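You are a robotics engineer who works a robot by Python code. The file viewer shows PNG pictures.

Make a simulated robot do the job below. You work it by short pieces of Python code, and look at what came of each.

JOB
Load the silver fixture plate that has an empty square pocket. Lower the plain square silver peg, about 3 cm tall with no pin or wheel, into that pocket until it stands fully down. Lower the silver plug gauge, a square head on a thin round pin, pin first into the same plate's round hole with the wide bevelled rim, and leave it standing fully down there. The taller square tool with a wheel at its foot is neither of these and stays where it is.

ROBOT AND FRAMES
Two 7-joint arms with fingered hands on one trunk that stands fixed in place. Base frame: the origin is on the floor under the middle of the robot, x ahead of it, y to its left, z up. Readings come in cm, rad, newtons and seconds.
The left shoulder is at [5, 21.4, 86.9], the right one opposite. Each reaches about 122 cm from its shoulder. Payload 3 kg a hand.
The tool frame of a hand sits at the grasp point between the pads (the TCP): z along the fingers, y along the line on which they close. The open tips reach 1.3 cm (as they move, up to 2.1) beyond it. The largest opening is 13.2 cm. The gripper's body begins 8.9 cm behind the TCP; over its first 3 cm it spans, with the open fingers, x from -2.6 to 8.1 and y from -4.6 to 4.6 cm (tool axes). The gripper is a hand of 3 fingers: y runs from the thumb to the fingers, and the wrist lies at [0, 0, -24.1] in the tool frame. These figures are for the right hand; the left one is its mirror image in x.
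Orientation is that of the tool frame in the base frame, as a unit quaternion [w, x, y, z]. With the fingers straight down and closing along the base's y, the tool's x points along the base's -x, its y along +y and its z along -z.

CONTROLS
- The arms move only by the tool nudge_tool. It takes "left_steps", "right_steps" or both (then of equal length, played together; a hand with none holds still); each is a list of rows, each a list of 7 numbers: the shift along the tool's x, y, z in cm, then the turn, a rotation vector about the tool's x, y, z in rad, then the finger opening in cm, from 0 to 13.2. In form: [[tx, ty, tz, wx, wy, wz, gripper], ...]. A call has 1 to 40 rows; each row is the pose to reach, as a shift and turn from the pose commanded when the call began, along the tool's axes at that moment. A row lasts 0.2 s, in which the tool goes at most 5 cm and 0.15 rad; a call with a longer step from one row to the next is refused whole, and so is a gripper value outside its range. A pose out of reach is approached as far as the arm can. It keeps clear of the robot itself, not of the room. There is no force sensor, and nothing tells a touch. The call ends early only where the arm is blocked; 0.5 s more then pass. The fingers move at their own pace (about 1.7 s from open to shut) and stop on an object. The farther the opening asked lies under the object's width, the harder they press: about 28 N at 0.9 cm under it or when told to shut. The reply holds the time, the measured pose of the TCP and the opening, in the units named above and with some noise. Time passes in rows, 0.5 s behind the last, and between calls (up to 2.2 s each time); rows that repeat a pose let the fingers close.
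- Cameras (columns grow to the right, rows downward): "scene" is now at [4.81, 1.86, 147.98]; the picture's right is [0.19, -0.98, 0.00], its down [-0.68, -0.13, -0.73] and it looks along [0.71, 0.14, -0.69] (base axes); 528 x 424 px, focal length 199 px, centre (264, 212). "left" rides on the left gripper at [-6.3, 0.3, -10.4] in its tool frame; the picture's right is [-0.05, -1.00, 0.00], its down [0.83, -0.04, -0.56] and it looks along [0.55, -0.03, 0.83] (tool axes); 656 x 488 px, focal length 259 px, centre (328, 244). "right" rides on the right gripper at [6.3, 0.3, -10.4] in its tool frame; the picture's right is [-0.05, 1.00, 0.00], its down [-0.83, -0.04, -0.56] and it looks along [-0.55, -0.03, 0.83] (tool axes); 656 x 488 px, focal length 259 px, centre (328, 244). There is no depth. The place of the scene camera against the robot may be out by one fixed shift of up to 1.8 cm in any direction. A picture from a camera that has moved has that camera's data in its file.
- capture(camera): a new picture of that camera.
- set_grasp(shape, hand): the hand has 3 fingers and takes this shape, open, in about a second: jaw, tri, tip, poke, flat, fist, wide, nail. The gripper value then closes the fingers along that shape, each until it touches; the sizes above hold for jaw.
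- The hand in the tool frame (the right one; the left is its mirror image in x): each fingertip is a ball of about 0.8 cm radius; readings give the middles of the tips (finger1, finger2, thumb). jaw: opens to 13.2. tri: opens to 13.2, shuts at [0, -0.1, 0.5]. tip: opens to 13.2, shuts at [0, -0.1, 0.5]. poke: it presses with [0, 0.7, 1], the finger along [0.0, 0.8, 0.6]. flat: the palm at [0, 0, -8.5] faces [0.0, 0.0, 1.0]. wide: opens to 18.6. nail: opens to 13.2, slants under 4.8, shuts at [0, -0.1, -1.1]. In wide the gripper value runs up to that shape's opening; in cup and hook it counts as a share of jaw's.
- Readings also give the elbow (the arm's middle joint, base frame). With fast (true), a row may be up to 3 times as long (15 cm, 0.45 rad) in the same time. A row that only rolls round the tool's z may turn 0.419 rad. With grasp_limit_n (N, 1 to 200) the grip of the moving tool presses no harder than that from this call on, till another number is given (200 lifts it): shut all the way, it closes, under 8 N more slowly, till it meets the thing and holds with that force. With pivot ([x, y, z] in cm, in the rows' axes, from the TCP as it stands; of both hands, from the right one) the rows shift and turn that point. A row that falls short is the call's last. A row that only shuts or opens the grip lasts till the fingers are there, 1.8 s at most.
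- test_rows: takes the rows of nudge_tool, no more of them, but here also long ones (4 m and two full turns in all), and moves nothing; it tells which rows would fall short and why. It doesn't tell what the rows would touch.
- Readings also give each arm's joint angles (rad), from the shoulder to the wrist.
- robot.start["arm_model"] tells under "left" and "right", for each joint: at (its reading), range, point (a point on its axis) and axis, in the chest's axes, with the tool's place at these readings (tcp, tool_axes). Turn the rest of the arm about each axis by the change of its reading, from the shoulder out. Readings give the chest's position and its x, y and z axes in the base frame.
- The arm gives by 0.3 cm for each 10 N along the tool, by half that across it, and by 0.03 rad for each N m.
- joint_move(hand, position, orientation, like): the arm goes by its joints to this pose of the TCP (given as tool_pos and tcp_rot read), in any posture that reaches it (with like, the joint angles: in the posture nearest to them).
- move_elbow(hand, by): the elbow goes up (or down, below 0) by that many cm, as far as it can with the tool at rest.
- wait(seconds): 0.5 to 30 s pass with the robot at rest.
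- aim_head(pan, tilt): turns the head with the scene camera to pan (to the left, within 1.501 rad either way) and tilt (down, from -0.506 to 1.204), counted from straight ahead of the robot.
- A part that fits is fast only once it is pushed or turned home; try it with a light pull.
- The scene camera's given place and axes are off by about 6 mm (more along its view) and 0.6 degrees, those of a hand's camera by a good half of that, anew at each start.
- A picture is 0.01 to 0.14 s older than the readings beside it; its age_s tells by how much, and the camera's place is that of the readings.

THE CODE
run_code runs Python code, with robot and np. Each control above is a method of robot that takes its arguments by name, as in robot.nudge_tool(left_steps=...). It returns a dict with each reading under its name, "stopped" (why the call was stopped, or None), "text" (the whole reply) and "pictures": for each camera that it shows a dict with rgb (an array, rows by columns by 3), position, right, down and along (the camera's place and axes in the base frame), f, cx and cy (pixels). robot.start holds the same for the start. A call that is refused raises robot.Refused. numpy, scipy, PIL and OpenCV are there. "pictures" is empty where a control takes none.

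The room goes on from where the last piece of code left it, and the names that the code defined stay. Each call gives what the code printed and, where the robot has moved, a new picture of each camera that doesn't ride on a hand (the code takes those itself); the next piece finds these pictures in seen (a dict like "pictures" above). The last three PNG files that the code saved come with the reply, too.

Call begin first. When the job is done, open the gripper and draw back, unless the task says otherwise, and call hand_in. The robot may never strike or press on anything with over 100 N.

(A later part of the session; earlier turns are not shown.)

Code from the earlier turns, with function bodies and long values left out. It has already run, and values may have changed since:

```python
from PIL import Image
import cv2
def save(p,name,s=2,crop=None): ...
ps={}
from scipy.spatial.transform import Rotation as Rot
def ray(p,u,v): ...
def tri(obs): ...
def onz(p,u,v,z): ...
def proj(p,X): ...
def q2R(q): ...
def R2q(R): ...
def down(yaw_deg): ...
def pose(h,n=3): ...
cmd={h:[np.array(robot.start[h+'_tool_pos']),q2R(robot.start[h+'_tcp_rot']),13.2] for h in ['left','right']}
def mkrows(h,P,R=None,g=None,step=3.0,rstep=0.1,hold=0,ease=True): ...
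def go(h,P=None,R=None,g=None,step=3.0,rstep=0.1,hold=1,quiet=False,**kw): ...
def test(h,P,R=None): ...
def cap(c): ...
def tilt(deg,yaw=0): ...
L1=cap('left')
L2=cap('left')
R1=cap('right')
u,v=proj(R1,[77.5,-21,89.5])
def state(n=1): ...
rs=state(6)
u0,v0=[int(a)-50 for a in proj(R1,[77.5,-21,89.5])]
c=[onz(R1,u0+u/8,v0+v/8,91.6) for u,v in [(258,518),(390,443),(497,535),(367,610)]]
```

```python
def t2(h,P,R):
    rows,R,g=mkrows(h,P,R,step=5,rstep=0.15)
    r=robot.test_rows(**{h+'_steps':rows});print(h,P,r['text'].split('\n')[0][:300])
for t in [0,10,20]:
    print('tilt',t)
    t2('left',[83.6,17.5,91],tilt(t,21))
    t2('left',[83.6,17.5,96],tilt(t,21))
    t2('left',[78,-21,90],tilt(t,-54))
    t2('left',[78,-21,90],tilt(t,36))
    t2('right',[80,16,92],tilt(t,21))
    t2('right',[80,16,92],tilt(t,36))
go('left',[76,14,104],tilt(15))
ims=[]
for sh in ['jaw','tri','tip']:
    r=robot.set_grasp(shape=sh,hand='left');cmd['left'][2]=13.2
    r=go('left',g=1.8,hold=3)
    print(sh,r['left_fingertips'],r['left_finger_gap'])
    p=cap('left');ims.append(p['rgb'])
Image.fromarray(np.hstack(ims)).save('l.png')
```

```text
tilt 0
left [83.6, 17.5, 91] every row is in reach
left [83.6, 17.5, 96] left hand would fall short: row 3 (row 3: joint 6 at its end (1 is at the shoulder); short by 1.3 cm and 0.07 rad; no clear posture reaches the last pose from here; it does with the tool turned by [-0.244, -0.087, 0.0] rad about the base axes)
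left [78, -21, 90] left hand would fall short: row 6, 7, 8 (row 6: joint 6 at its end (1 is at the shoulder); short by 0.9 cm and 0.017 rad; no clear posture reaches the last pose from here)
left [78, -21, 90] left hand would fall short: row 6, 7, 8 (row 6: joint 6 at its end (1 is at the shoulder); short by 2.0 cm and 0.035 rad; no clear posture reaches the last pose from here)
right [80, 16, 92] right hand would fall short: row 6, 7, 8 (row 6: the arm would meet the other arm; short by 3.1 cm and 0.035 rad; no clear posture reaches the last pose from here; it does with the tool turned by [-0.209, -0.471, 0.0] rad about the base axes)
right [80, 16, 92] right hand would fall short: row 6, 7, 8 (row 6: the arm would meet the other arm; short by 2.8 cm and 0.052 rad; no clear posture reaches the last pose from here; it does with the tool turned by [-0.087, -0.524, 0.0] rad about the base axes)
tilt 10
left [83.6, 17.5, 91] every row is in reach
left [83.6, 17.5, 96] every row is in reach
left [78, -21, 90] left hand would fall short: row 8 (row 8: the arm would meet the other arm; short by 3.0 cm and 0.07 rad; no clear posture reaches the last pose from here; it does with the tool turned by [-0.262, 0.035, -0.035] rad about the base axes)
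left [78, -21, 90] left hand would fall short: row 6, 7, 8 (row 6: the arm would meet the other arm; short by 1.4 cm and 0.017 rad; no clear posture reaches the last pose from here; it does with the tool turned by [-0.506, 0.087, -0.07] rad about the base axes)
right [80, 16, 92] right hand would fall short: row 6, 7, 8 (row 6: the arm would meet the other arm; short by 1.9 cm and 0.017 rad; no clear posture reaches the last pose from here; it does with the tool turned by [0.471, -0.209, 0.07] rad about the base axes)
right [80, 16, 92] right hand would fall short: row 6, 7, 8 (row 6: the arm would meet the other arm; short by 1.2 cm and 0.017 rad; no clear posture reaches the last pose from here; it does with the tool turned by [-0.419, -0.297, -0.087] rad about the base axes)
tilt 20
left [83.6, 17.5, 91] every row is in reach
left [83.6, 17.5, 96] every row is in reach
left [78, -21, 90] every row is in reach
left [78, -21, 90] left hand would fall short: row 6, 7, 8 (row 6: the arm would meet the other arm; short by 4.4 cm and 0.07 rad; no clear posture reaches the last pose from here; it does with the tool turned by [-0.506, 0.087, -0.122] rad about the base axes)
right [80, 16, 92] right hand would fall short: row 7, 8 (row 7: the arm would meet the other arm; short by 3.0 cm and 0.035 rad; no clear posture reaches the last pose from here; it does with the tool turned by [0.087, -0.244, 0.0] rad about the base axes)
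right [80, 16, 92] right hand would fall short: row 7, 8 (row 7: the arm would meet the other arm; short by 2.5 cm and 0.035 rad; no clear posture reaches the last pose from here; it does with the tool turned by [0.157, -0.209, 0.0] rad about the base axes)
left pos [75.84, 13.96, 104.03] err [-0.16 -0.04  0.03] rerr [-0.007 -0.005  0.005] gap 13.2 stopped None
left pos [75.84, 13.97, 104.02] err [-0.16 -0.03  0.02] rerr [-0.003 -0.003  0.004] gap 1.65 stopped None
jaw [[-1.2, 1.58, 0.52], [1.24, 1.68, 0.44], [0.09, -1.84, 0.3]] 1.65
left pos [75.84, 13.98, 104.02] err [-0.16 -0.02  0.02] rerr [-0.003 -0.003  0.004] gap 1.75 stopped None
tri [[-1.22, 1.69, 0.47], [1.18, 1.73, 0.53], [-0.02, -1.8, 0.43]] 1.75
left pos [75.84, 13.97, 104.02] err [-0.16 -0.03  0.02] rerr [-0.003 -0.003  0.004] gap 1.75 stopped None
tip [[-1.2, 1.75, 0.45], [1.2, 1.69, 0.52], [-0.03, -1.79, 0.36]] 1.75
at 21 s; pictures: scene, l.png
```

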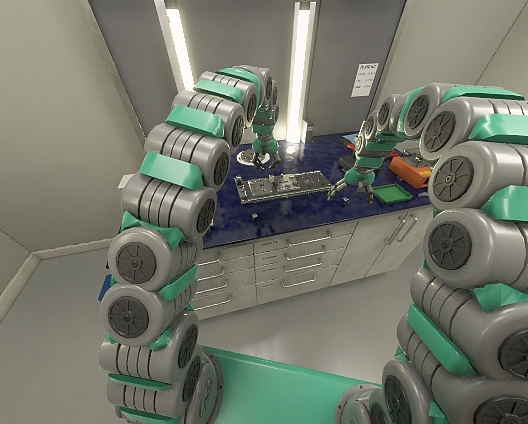

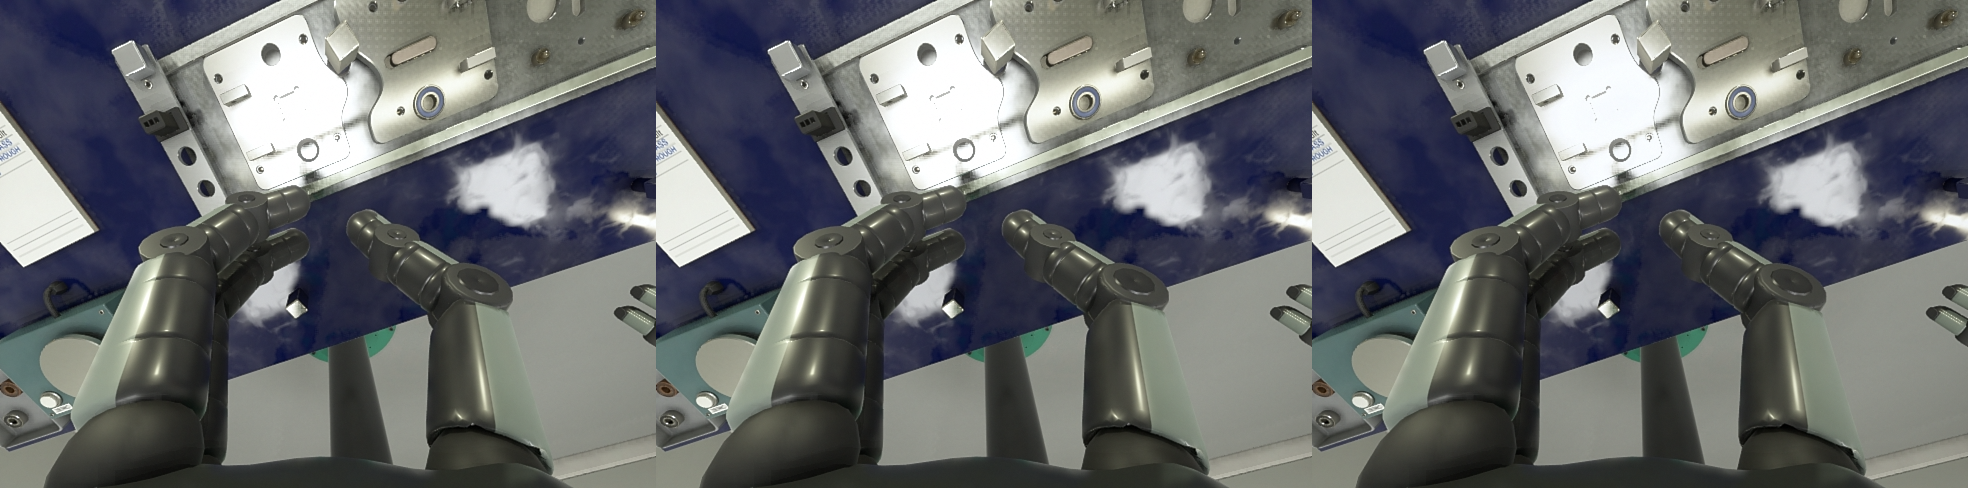

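```python
def capn(c,n=4):
    P=[cap(c) for i in range(n)]
    p=dict(P[-1]);p['rgb']=np.mean([np.asarray(q['rgb'],float) for q in P],0)
    for k in ['position','right','down','along']: p[k]=np.mean([q[k] for q in P],0)
    return p
def view(h,n=4):
    r=robot.wait(seconds=0.5);p=capn(h,n);p['P']=np.array(r[h+'_tool_pos']);p['R']=q2R(r[h+'_tcp_rot']);p['r']=r;p['h']=h
    p['cmd']=(cmd[h][0].copy(),cmd[h][1])
    return p
def crop(p,X,w=60,s=6):
    u,v=proj(p,X);u0,v0=int(round(u))-w,int(round(v))-w
    im=Image.fromarray(np.clip(p['rgb'],0,255).astype(np.uint8)).crop((u0,v0,u0+2*w,v0+2*w)).resize((2*w*s,2*w*s),Image.BICUBIC)
    return np.array(im),(u0,v0)
def reach(h,P,R):
    rows,R,g=mkrows(h,P,R,step=5,rstep=0.15)
    t=robot.test_rows(**{h+'_steps':rows})['text']
    ok='every row is in reach' in t
    if not ok: print('NO',P,t.split('\n')[0][:200])
    return ok
robot.set_grasp(shape='jaw',hand='left');cmd['left'][2]=13.2
go('left',g=3,hold=1)
V=[]
for P,R in [([72,14,97],tilt(45,21)),([76,22,98],Rot.from_euler('x',-20,degrees=True)*tilt(30,0)),([78,10,98],Rot.from_euler('x',20,degrees=True)*tilt(25,20)),([82,17,97.5],tilt(8,21))]:
    if reach('left',P,R):
        go('left',P,R,hold=2);V.append(view('left'))
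cs=[crop(p,[83.3,17.5,89.5],100,4)[0] for p in V]
Image.fromarray(np.hstack(cs[:2])).save('a.png');Image.fromarray(np.hstack(cs[2:])).save('b.png')
```

```text
left pos [75.84, 13.97, 104.02] err [-0.16 -0.03  0.02] rerr [-0.003 -0.003  0.004] gap 2.98 stopped None
left pos [71.92, 14.01, 97.03] err [-0.08  0.01  0.03] rerr [-0.002 -0.002  0.002] gap 2.94 stopped None
left pos [75.83, 22.02, 98.16] err [-0.17  0.02  0.16] rerr [0.003 0.002 0.001] gap 2.94 stopped None
left pos [77.9, 10.14, 97.98] err [-0.1   0.14 -0.02] rerr [-0.004 -0.001  0.007] gap 2.94 stopped None
left pos [81.91, 17.16, 97.57] err [-0.09  0.16  0.07] rerr [ 0.    -0.001  0.005] gap 2.94 stopped None
at 34 s; pictures: scene, a.png, b.png
```

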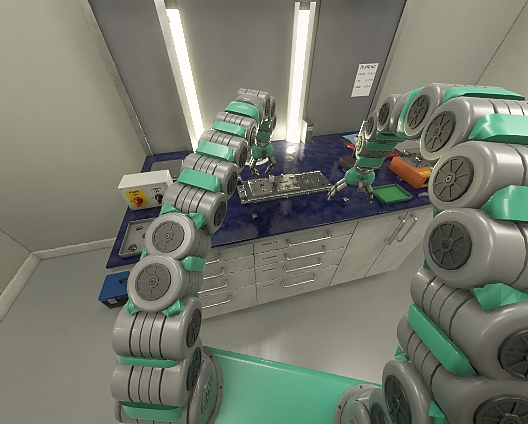

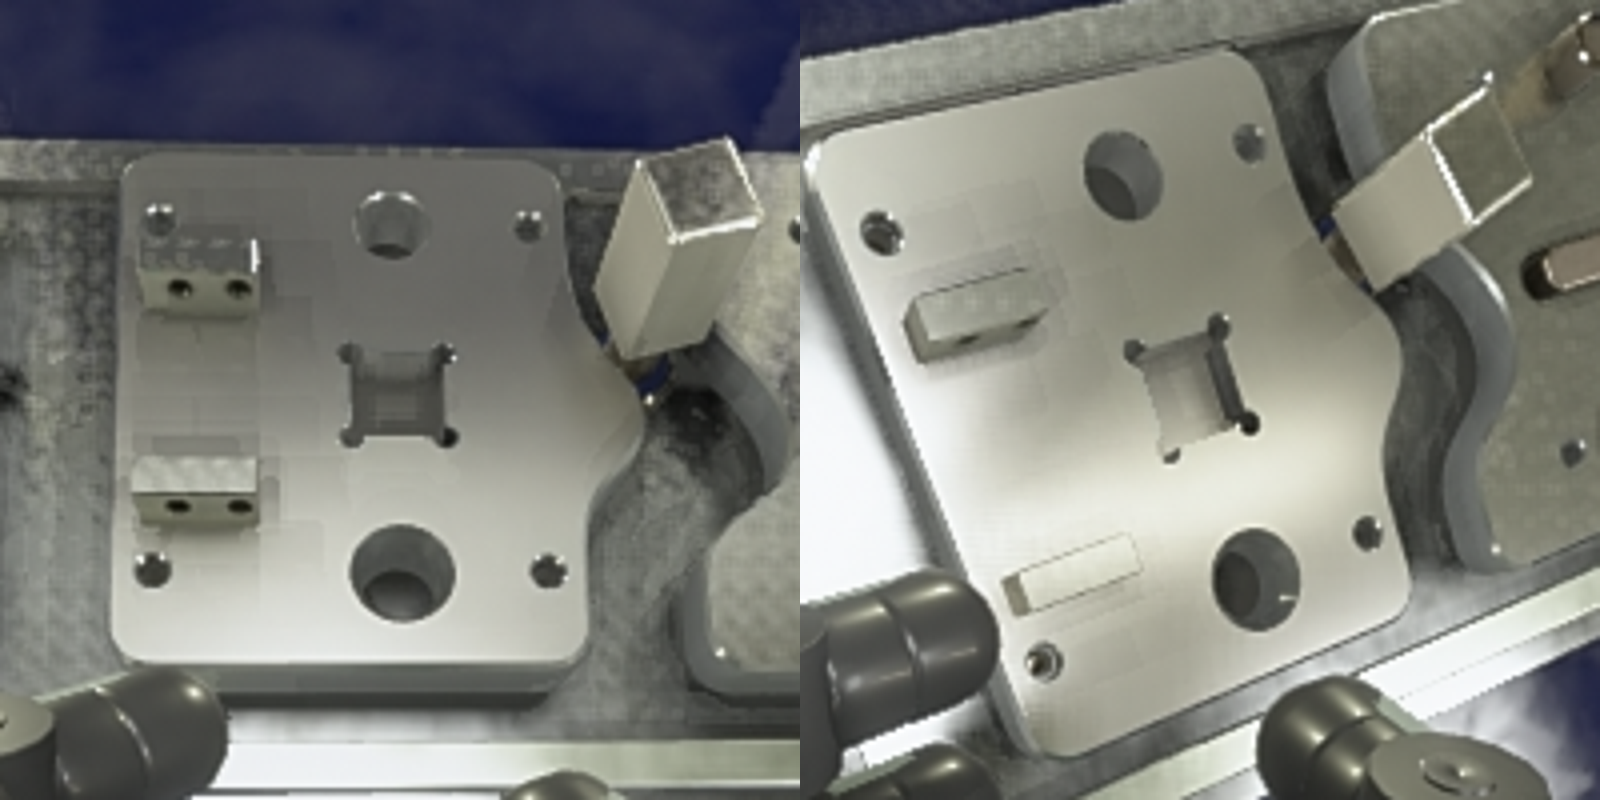

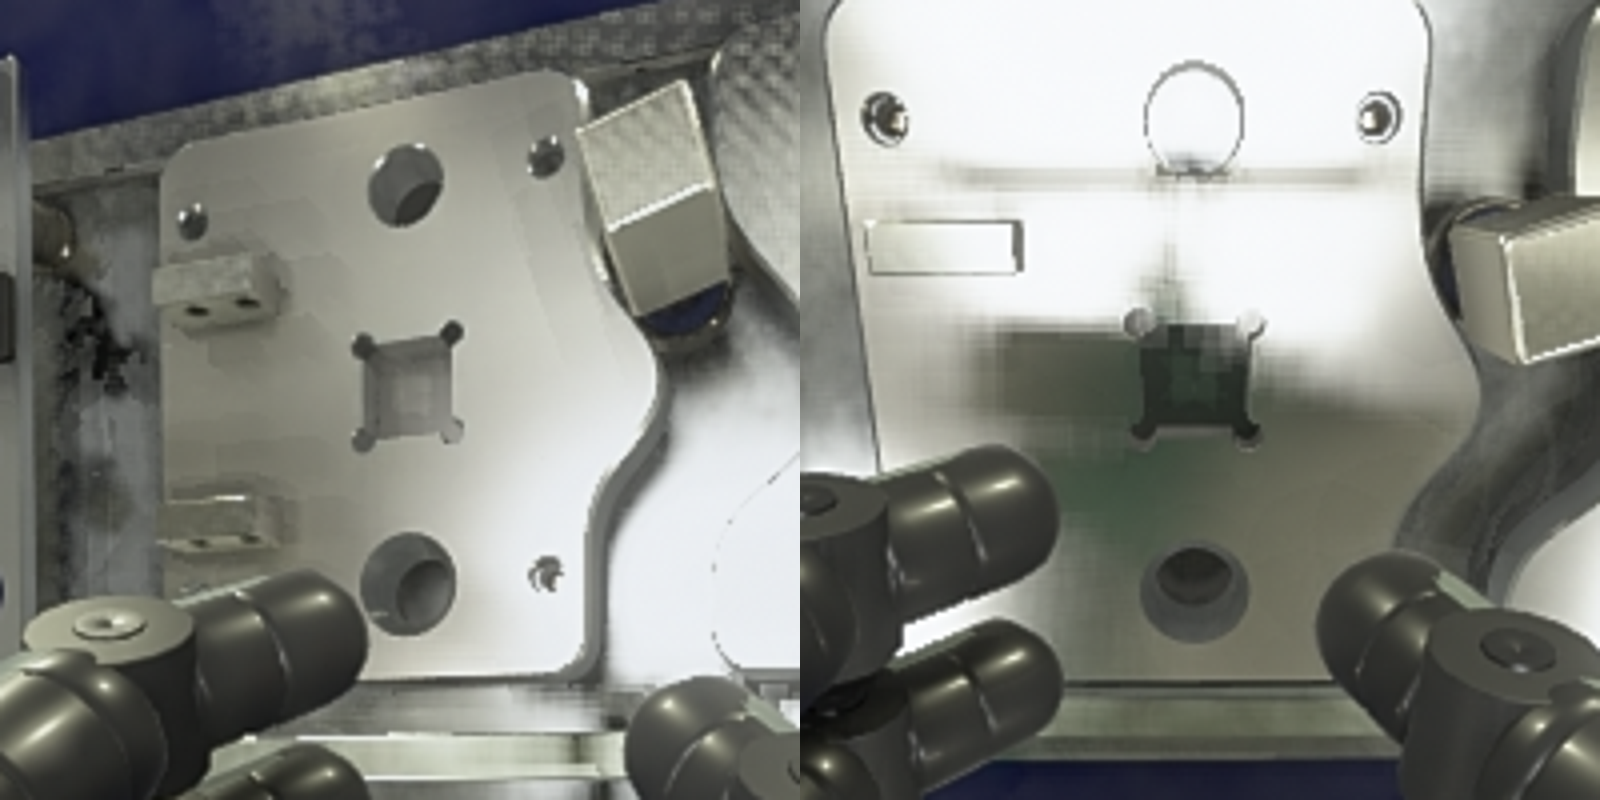

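```python
from scipy.optimize import least_squares
offs=[crop(p,[83.3,17.5,89.5],100,4)[1] for p in V]
# features: reliefs FL,FR,NR,NL ; hole1, hole2, bolts FL,FR,NR,NL
clk=[{'FL':(349,352),'FR':(445,354),'NR':(448,437),'NL':(351,436),'h1':(403,573),'h2':(392,224),'bFL':(160,219),'bFR':(529,226),'bNR':(550,571),'bNL':(153,569)},
{'FL':(334,350),'FR':(419,326),'NR':(448,423),'NL':(371,452),'h1':(457,579),'h2':(324,175),'bFL':(83,233),'bFR':(449,143),'bNR':(568,533),'bNL':(244,662)},
{'FL':(363,346),'FR':(452,332),'NR':(453,430),'NL':(361,439),'h1':(408,584),'h2':(406,184),'bFL':(192,221),'bFR':(546,156),'bNR':(546,574)},
{'FL':(338,323),'FR':(451,323),'NR':(446,434),'NL':(343,434),'h1':(395,590),'h2':(394,117),'bFL':(86,118),'bFR':(579,117)}]
names=list(clk[0])
def adj(p,he):
    # he: rotvec (camera axes), shift (camera axes)
    M=np.array([p['right'],p['down'],p['along']]).T
    U,_,Vt=np.linalg.svd(M);M=U@Vt
    q=dict(p);q['position']=p['position']+M@he[3:6];M2=M@Rot.from_rotvec(he[:3]).as_matrix()
    q['right'],q['down'],q['along']=M2.T
    return q
def res(x):
    he=x[:6];z=x[6];out=[]
    for p,o,c in zip(V,offs,clk):
        q=adj(p,he)
        for n,(u,v) in c.items():
            i=names.index(n);out+=list((proj(q,[x[7+2*i],x[8+2*i],z])-[o[0]+u/4,o[1]+v/4])/0.5)
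    return np.r_[out,he[:3]/0.005,he[3:]/0.25]
x0=np.r_[np.zeros(6),89.5,np.ravel([onz(V[0],offs[0][0]+clk[0][n][0]/4,offs[0][1]+clk[0][n][1]/4,89.5)[:2] for n in names])]
s=least_squares(res,x0);x=s.x
print(x[:7],np.sqrt(np.mean(s.fun**2))*0.5);print(np.sqrt(np.diag(np.linalg.inv(s.jac.T@s.jac)))[:9])
F={n:x[7+2*i:9+2*i] for i,n in enumerate(names)};print(F)
print(s.fun*0.5)
C=np.mean([F[k] for k in ['FL','FR','NR','NL']],0);d=F['h2']-F['h1'];print(C,np.degrees(np.arctan2(d[1],d[0])),np.linalg.norm(F['FL']-F['FR']),np.linalg.norm(F['FL']-F['NL']))
heL=x[:6];zp=x[6]
```

```text
[-0.009 -0.001 -0.01   0.059  0.343 -0.205 89.152] 0.33593520550395967
[0.003 0.003 0.003 0.085 0.094 0.224 0.067 0.074 0.079]
{'FL': array([83.632, 18.886]), 'FR': array([84.487, 17.023]), 'NR': array([82.65 , 16.194]), 'NL': array([81.799, 18.014]), 'h1': array([79.382, 15.777]), 'h2': array([86.999, 19.33 ]), 'bFL': array([84.854, 23.997]), 'bFR': array([88.3  , 16.559]), 'bNR': array([80.704, 13.033]), 'bNL': array([77.253, 20.475])}
[ 0.31  -0.095  0.001 -0.202 -0.208 -0.051  0.413  0.045  0.286 -0.032
  0.415 -0.174  0.063 -0.146  0.42  -0.187  0.107  0.118 -0.156  0.193
  0.149  0.51   0.065  0.154  0.192 -0.111 -0.611 -0.404 -0.198  0.054
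 -0.166 -0.094 -0.34  -0.044  0.38  -0.074 -0.202 -0.033  0.085 -0.222
 -0.652 -0.018 -0.302  0.447 -0.669  0.311  0.205  0.572 -0.338  0.296
 -0.588  0.161 -0.241  0.579 -0.325  0.447  0.029 -0.031  0.248 -0.403
  0.286 -0.369  0.618 -0.175 -0.117 -0.001  0.208 -0.268  0.251  0.095
  0.459 -0.206 -0.249 -0.282 -0.867 -0.075 -0.974  0.118  0.686 -0.41 ]
[83.142 17.529] 25.004405401958643 2.048821846823452 2.030172239828292
at 34 s; pictures: none, as the robot has not moved
```

```python
def projN(p,X):
    d=np.asarray(X,float)-p['position'];z=d@p['along']
    return np.stack([p['cx']+p['f']*(d@p['right'])/z,p['cy']+p['f']*(d@p['down'])/z],-1)
def axes(yaw):
    a=np.radians(yaw);return np.array([np.cos(a),np.sin(a),0]),np.array([-np.sin(a),np.cos(a),0])
def ortho(p,C3,yaw,half=2.0,ppc=150,grid=True,gain=None):
    ex,ey=axes(yaw);n=int(2*half*ppc);t=(np.arange(n)+0.5)/ppc-half
    X=np.array(C3)[None,None]-t[:,None,None]*ex-t[None,:,None]*ey
    uv=(projN(p,X)-0.5).astype(np.float32)
    im=cv2.remap(np.asarray(p['rgb'],np.float32),uv[...,0],uv[...,1],cv2.INTER_CUBIC)
    if gain:
        lo,hi=np.percentile(im,[1,99]);im=(im-lo)/(hi-lo)*255
    im=np.ascontiguousarray(np.clip(im,0,255).astype(np.uint8))
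    if grid:
        for k in np.arange(-np.floor(half*2)/2,half+1e-6,0.5):
            i=int((k+half)*ppc)
            for j in np.arange(-np.floor(half*2)/2,half+1e-6,0.5):
                cv2.circle(im,(i,int((j+half)*ppc)),2,(255,0,0) if (k or j) else (0,255,0),-1)
    return im
yawP=24.5
Image.fromarray(np.vstack([np.hstack([ortho(adj(p,heL),[*C,zp],yawP,1.6,150,gain=1) for p in V]),np.hstack([ortho(adj(p,heL),[*F['h1'],zp],yawP,1.6,150,gain=1) for p in V])])).save('a.png')
print([adj(p,heL)['position'] for p in V])
```

```text
[array([ 68.835,  13.021, 108.795]), array([ 75.934,  26.514, 109.518]), array([ 78.907,   6.524, 109.724]), array([ 86.122,  19.087, 108.893])]
at 34 s; pictures: a.png
```

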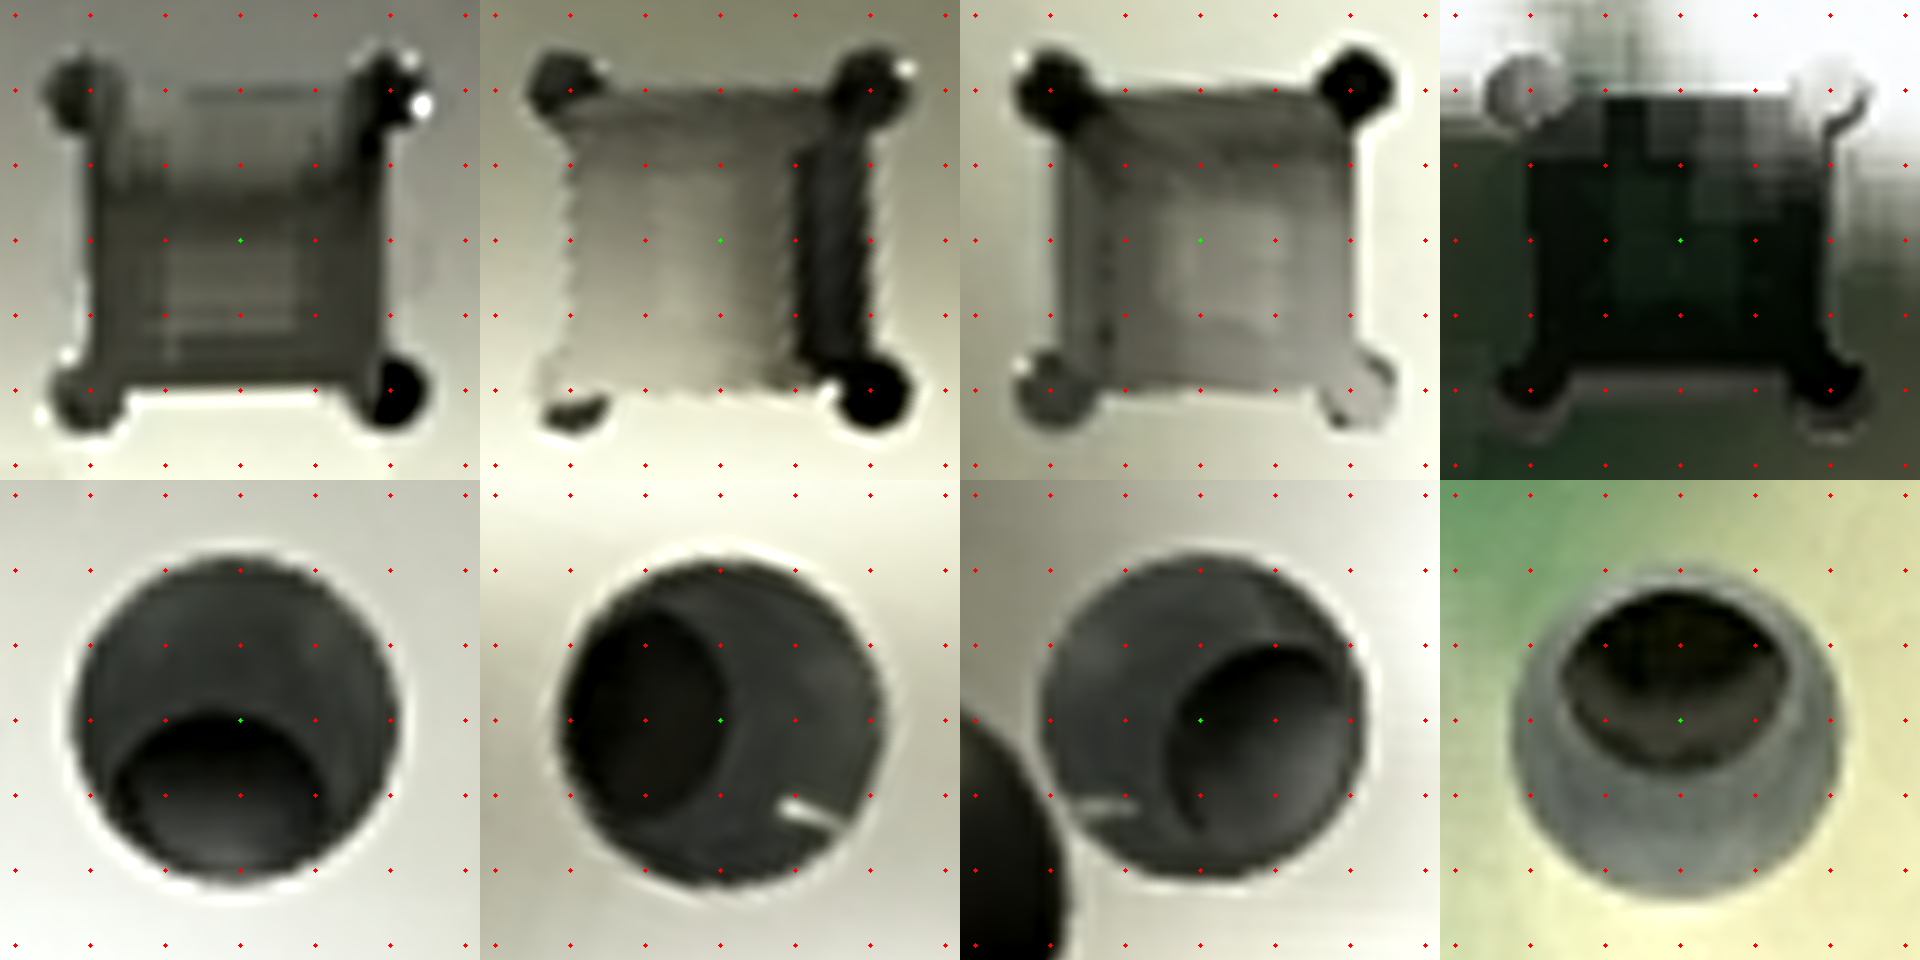

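```python
go('left',[76,17,101],tilt(10,21),g=4.5,hold=1)
W=[]
for P,R in [([64,17,98],tilt(5,0)),([60,16,95],tilt(10,43)),([56,15,95],tilt(40,10)),([60,20,95],tilt(10,-40))]:
    if reach('left',P,R):
        go('left',P,R,hold=2);W.append(view('left'))
woffs=[crop(adj(p,heL),[62.1,16.8,88],50,8)[1] for p in W]
cs=[crop(adj(p,heL),[62.1,16.8,88],50,8)[0] for p in W]
Image.fromarray(np.hstack(cs[:2])).save('a.png');Image.fromarray(np.hstack(cs[2:])).save('b.png')
```

```text
left pos [76.0, 17.02, 101.14] err [0.   0.02 0.14] rerr [-0.001  0.001  0.007] gap 4.36 stopped None
left pos [63.93, 16.82, 97.98] err [-0.07 -0.18 -0.02] rerr [0.    0.003 0.   ] gap 4.36 stopped None
left pos [59.98, 15.96, 94.92] err [-0.02 -0.04 -0.08] rerr [-0.007 -0.     0.004] gap 4.36 stopped None
left pos [55.95, 14.79, 94.99] err [-0.05 -0.21 -0.01] rerr [-0.005 -0.004  0.005] gap 4.37 stopped None
left pos [59.94, 19.89, 95.09] err [-0.06 -0.11  0.09] rerr [-0.008 -0.003  0.005] gap 4.37 stopped None
at 46 s; pictures: scene, a.png, b.png
```

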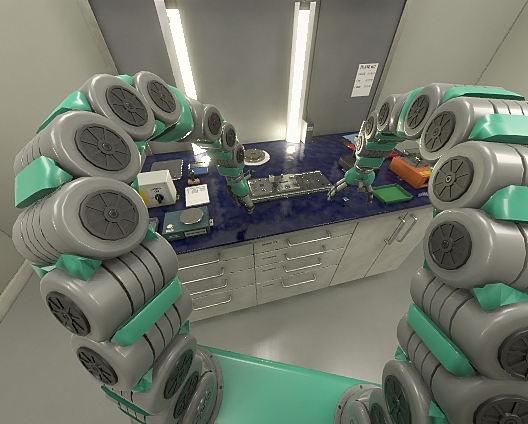

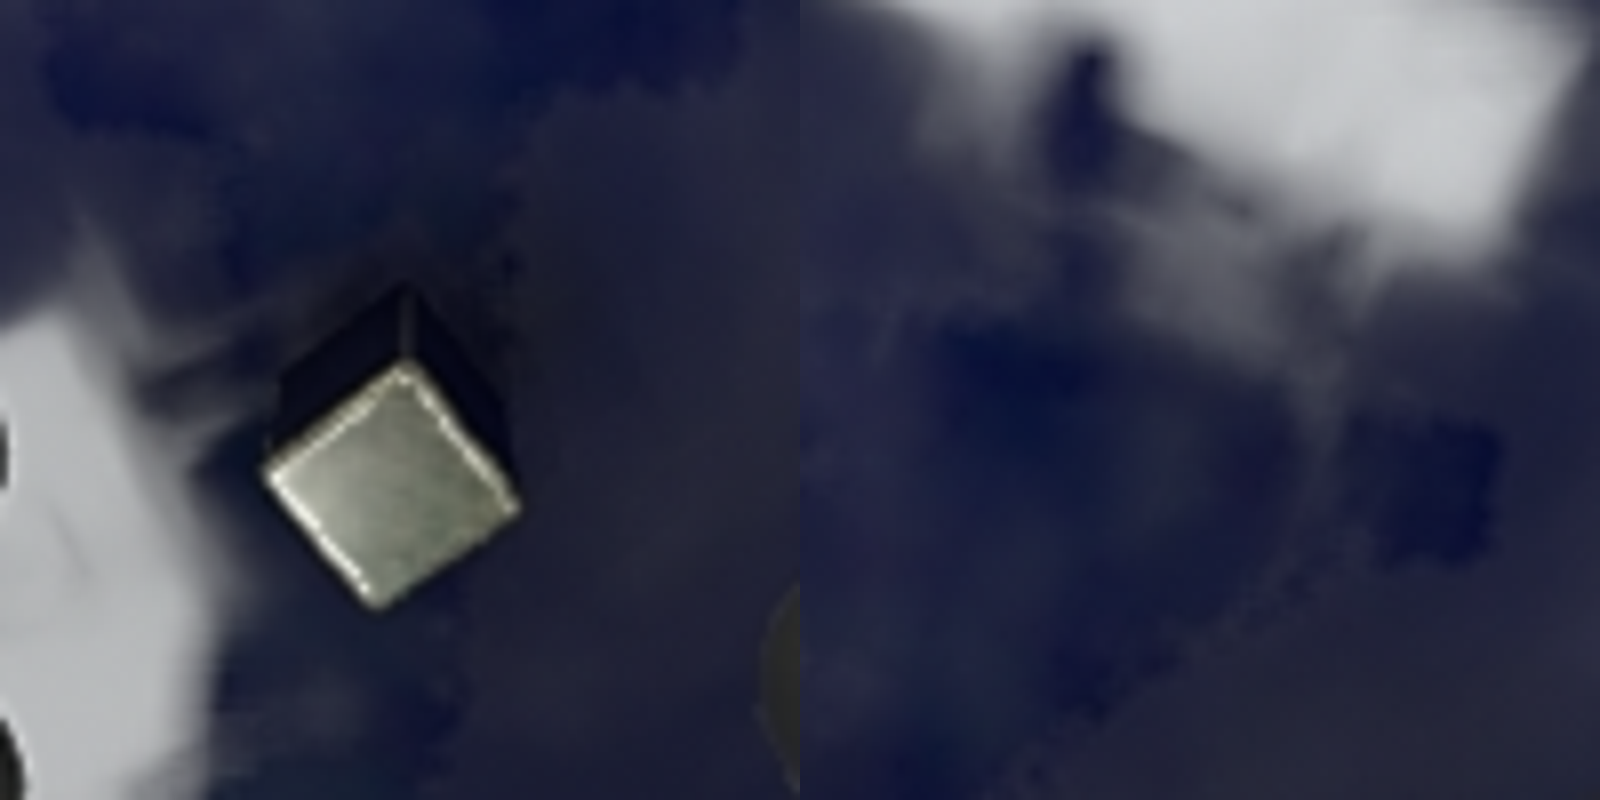

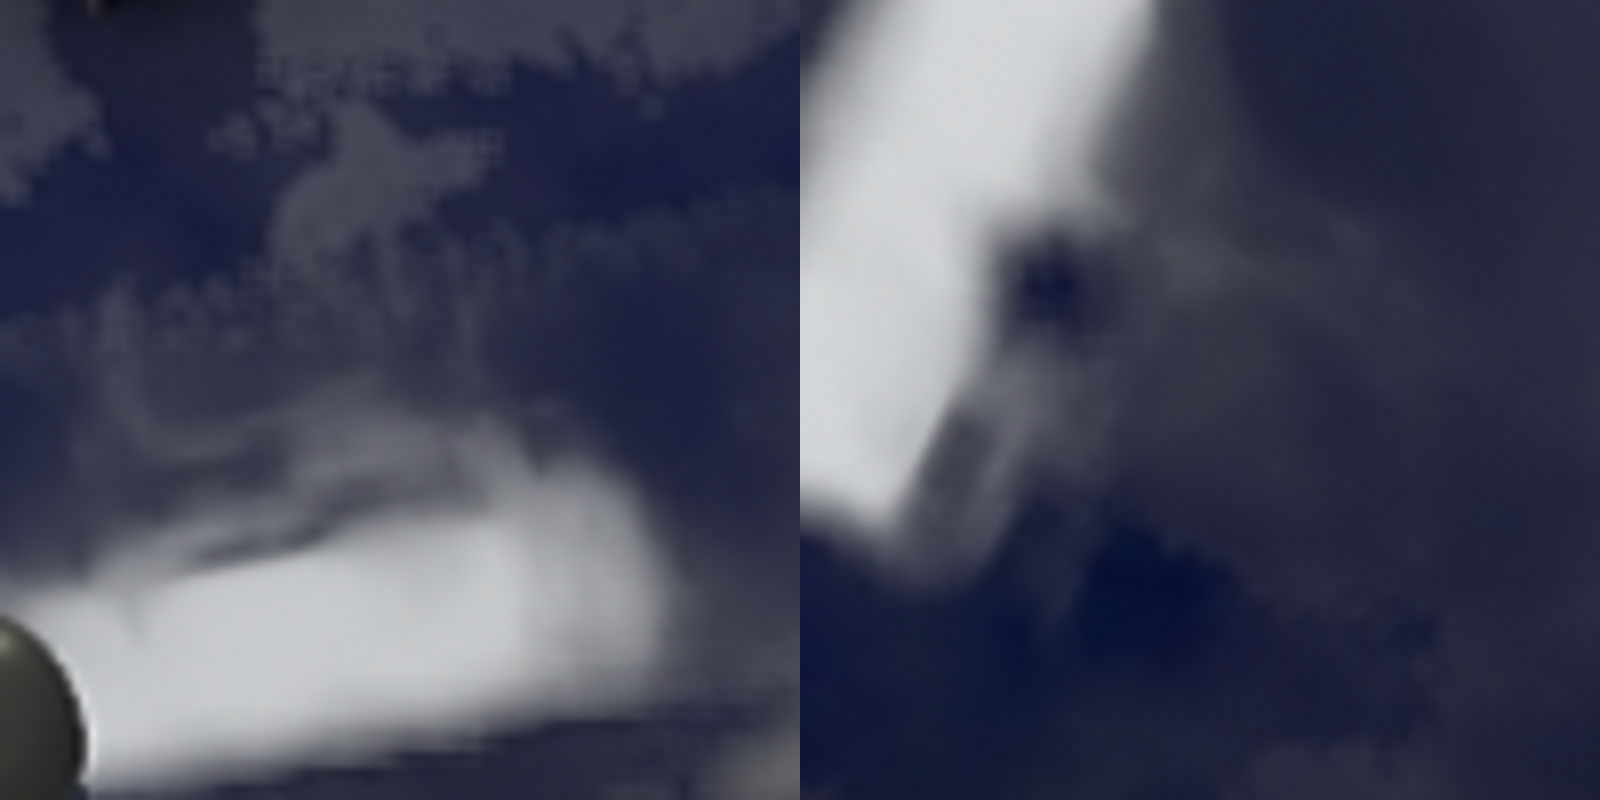

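```python
ims=[np.clip(p['rgb'],0,255).astype(np.uint8) for p in W]
Image.fromarray(np.vstack([np.hstack(ims[:2]),np.hstack(ims[2:])])).resize((1968,1464),Image.LANCZOS).save('a.png')
save(cap('right'),'r.png',2)
save(seen['scene'],'s.png',5,(140,120,460,300))
for p in W: print(p['r']['left_elbow'],p['r']['left_joint angles'],p['r']['left_fingertips'])
```

```text
[39.18, 17.45, 138.05] [0.0, 0.161, -0.07, 0.351, 0.129, 0.389, 1.597] [[-1.17, 3.04, 0.66], [1.26, 3.06, 0.65], [-0.03, -3.11, 0.35]]
[35.23, 10.61, 136.93] [0.042, 0.122, -0.241, 0.414, 0.375, 0.332, 2.302] [[-1.17, 3.04, 0.66], [1.26, 3.06, 0.65], [-0.03, -3.11, 0.35]]
[23.09, 8.63, 136.58] [-0.318, 0.023, -0.188, 0.635, 0.257, -0.021, 1.953] [[-1.17, 3.04, 0.66], [1.26, 3.06, 0.65], [-0.03, -3.11, 0.35]]
[35.88, 28.56, 137.1] [-0.169, 0.115, 0.248, 0.424, -0.421, 0.319, 1.065] [[-1.17, 3.04, 0.66], [1.26, 3.06, 0.65], [-0.03, -3.11, 0.35]]
at 46 s; pictures: a.png, r.png, s.png
```

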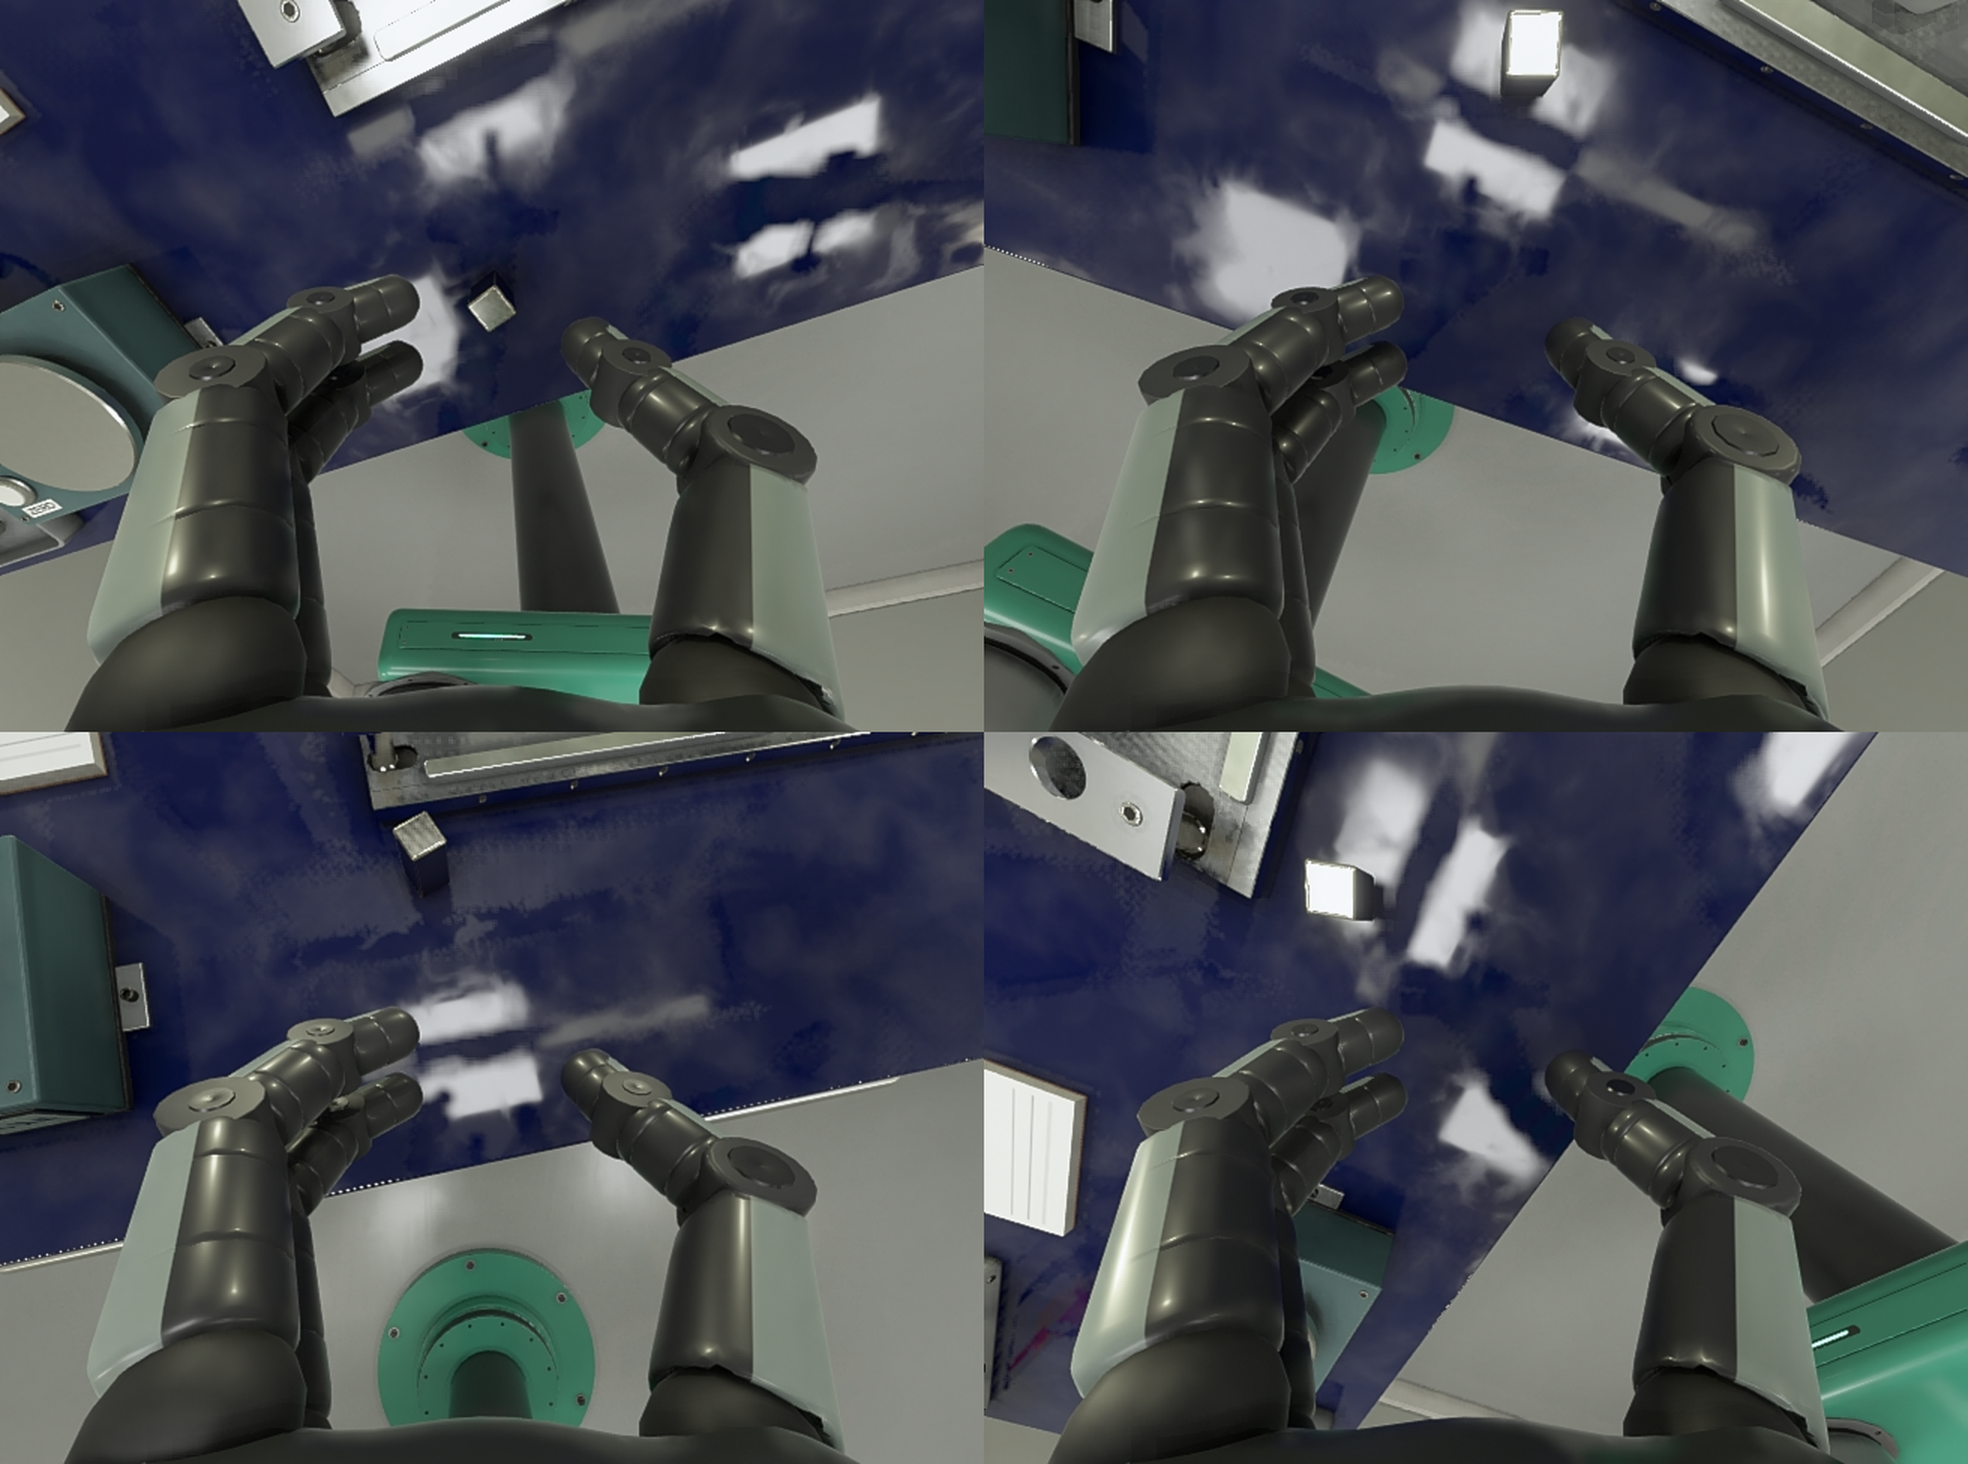

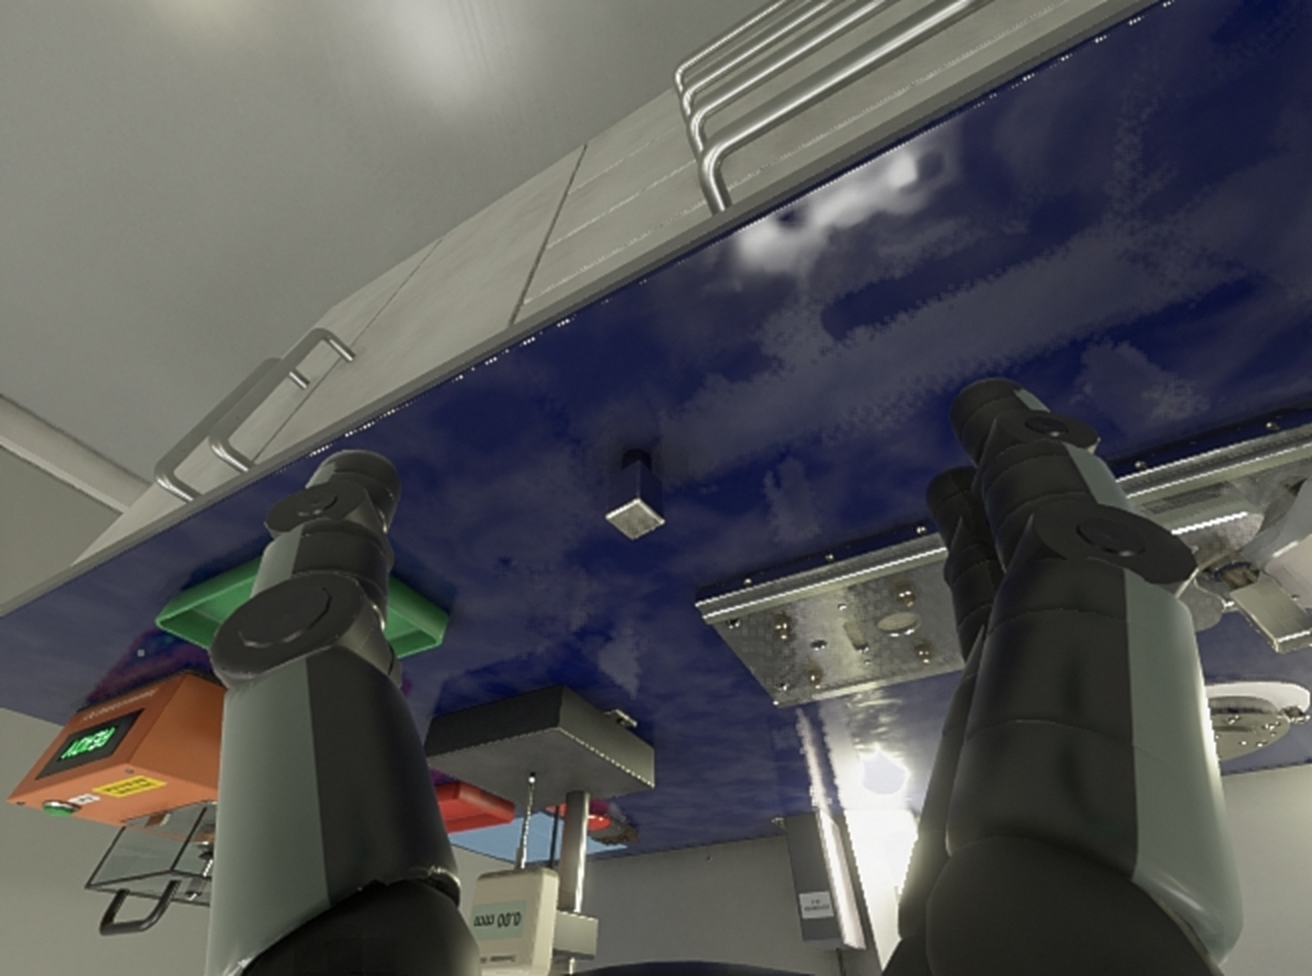

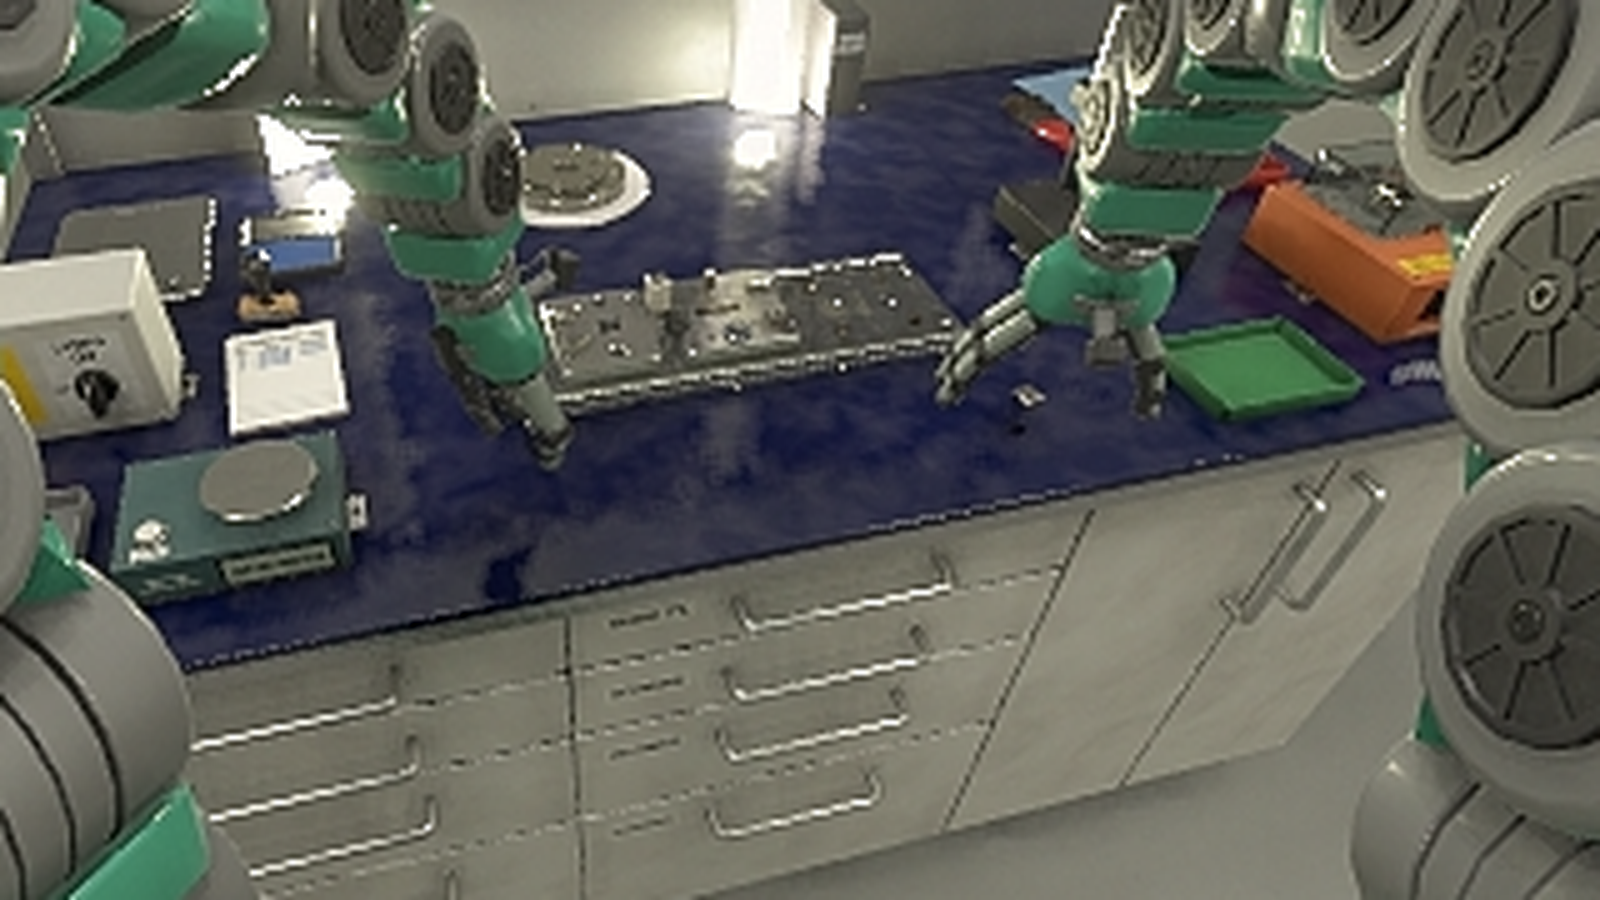

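```python
X,e=tri([(adj(W[1],heL),(1534-984)/1.5,42/1.5),(adj(W[2],heL),419/1.5,(835-732)/1.5),(adj(W[3],heL),(1331-984)/1.5,(888-732)/1.5)]);print(X,e)
W.append(view('left'))
Xc=X-[0,0,1.5]
woffs=[crop(adj(p,heL),Xc,45,9)[1] for p in W[1:]]
cs=[crop(adj(p,heL),Xc,45,9)[0] for p in W[1:]]
Image.fromarray(np.hstack(cs[:2])).save('a.png');Image.fromarray(np.hstack(cs[2:])).save('b.png')
print(woffs)
```

```text
[68.047 21.277 88.691] [0.129, 0.058, 0.089]
[(316, -10), (238, 37), (195, 60), (195, 60)]
at 47 s; pictures: scene, a.png, b.png
```

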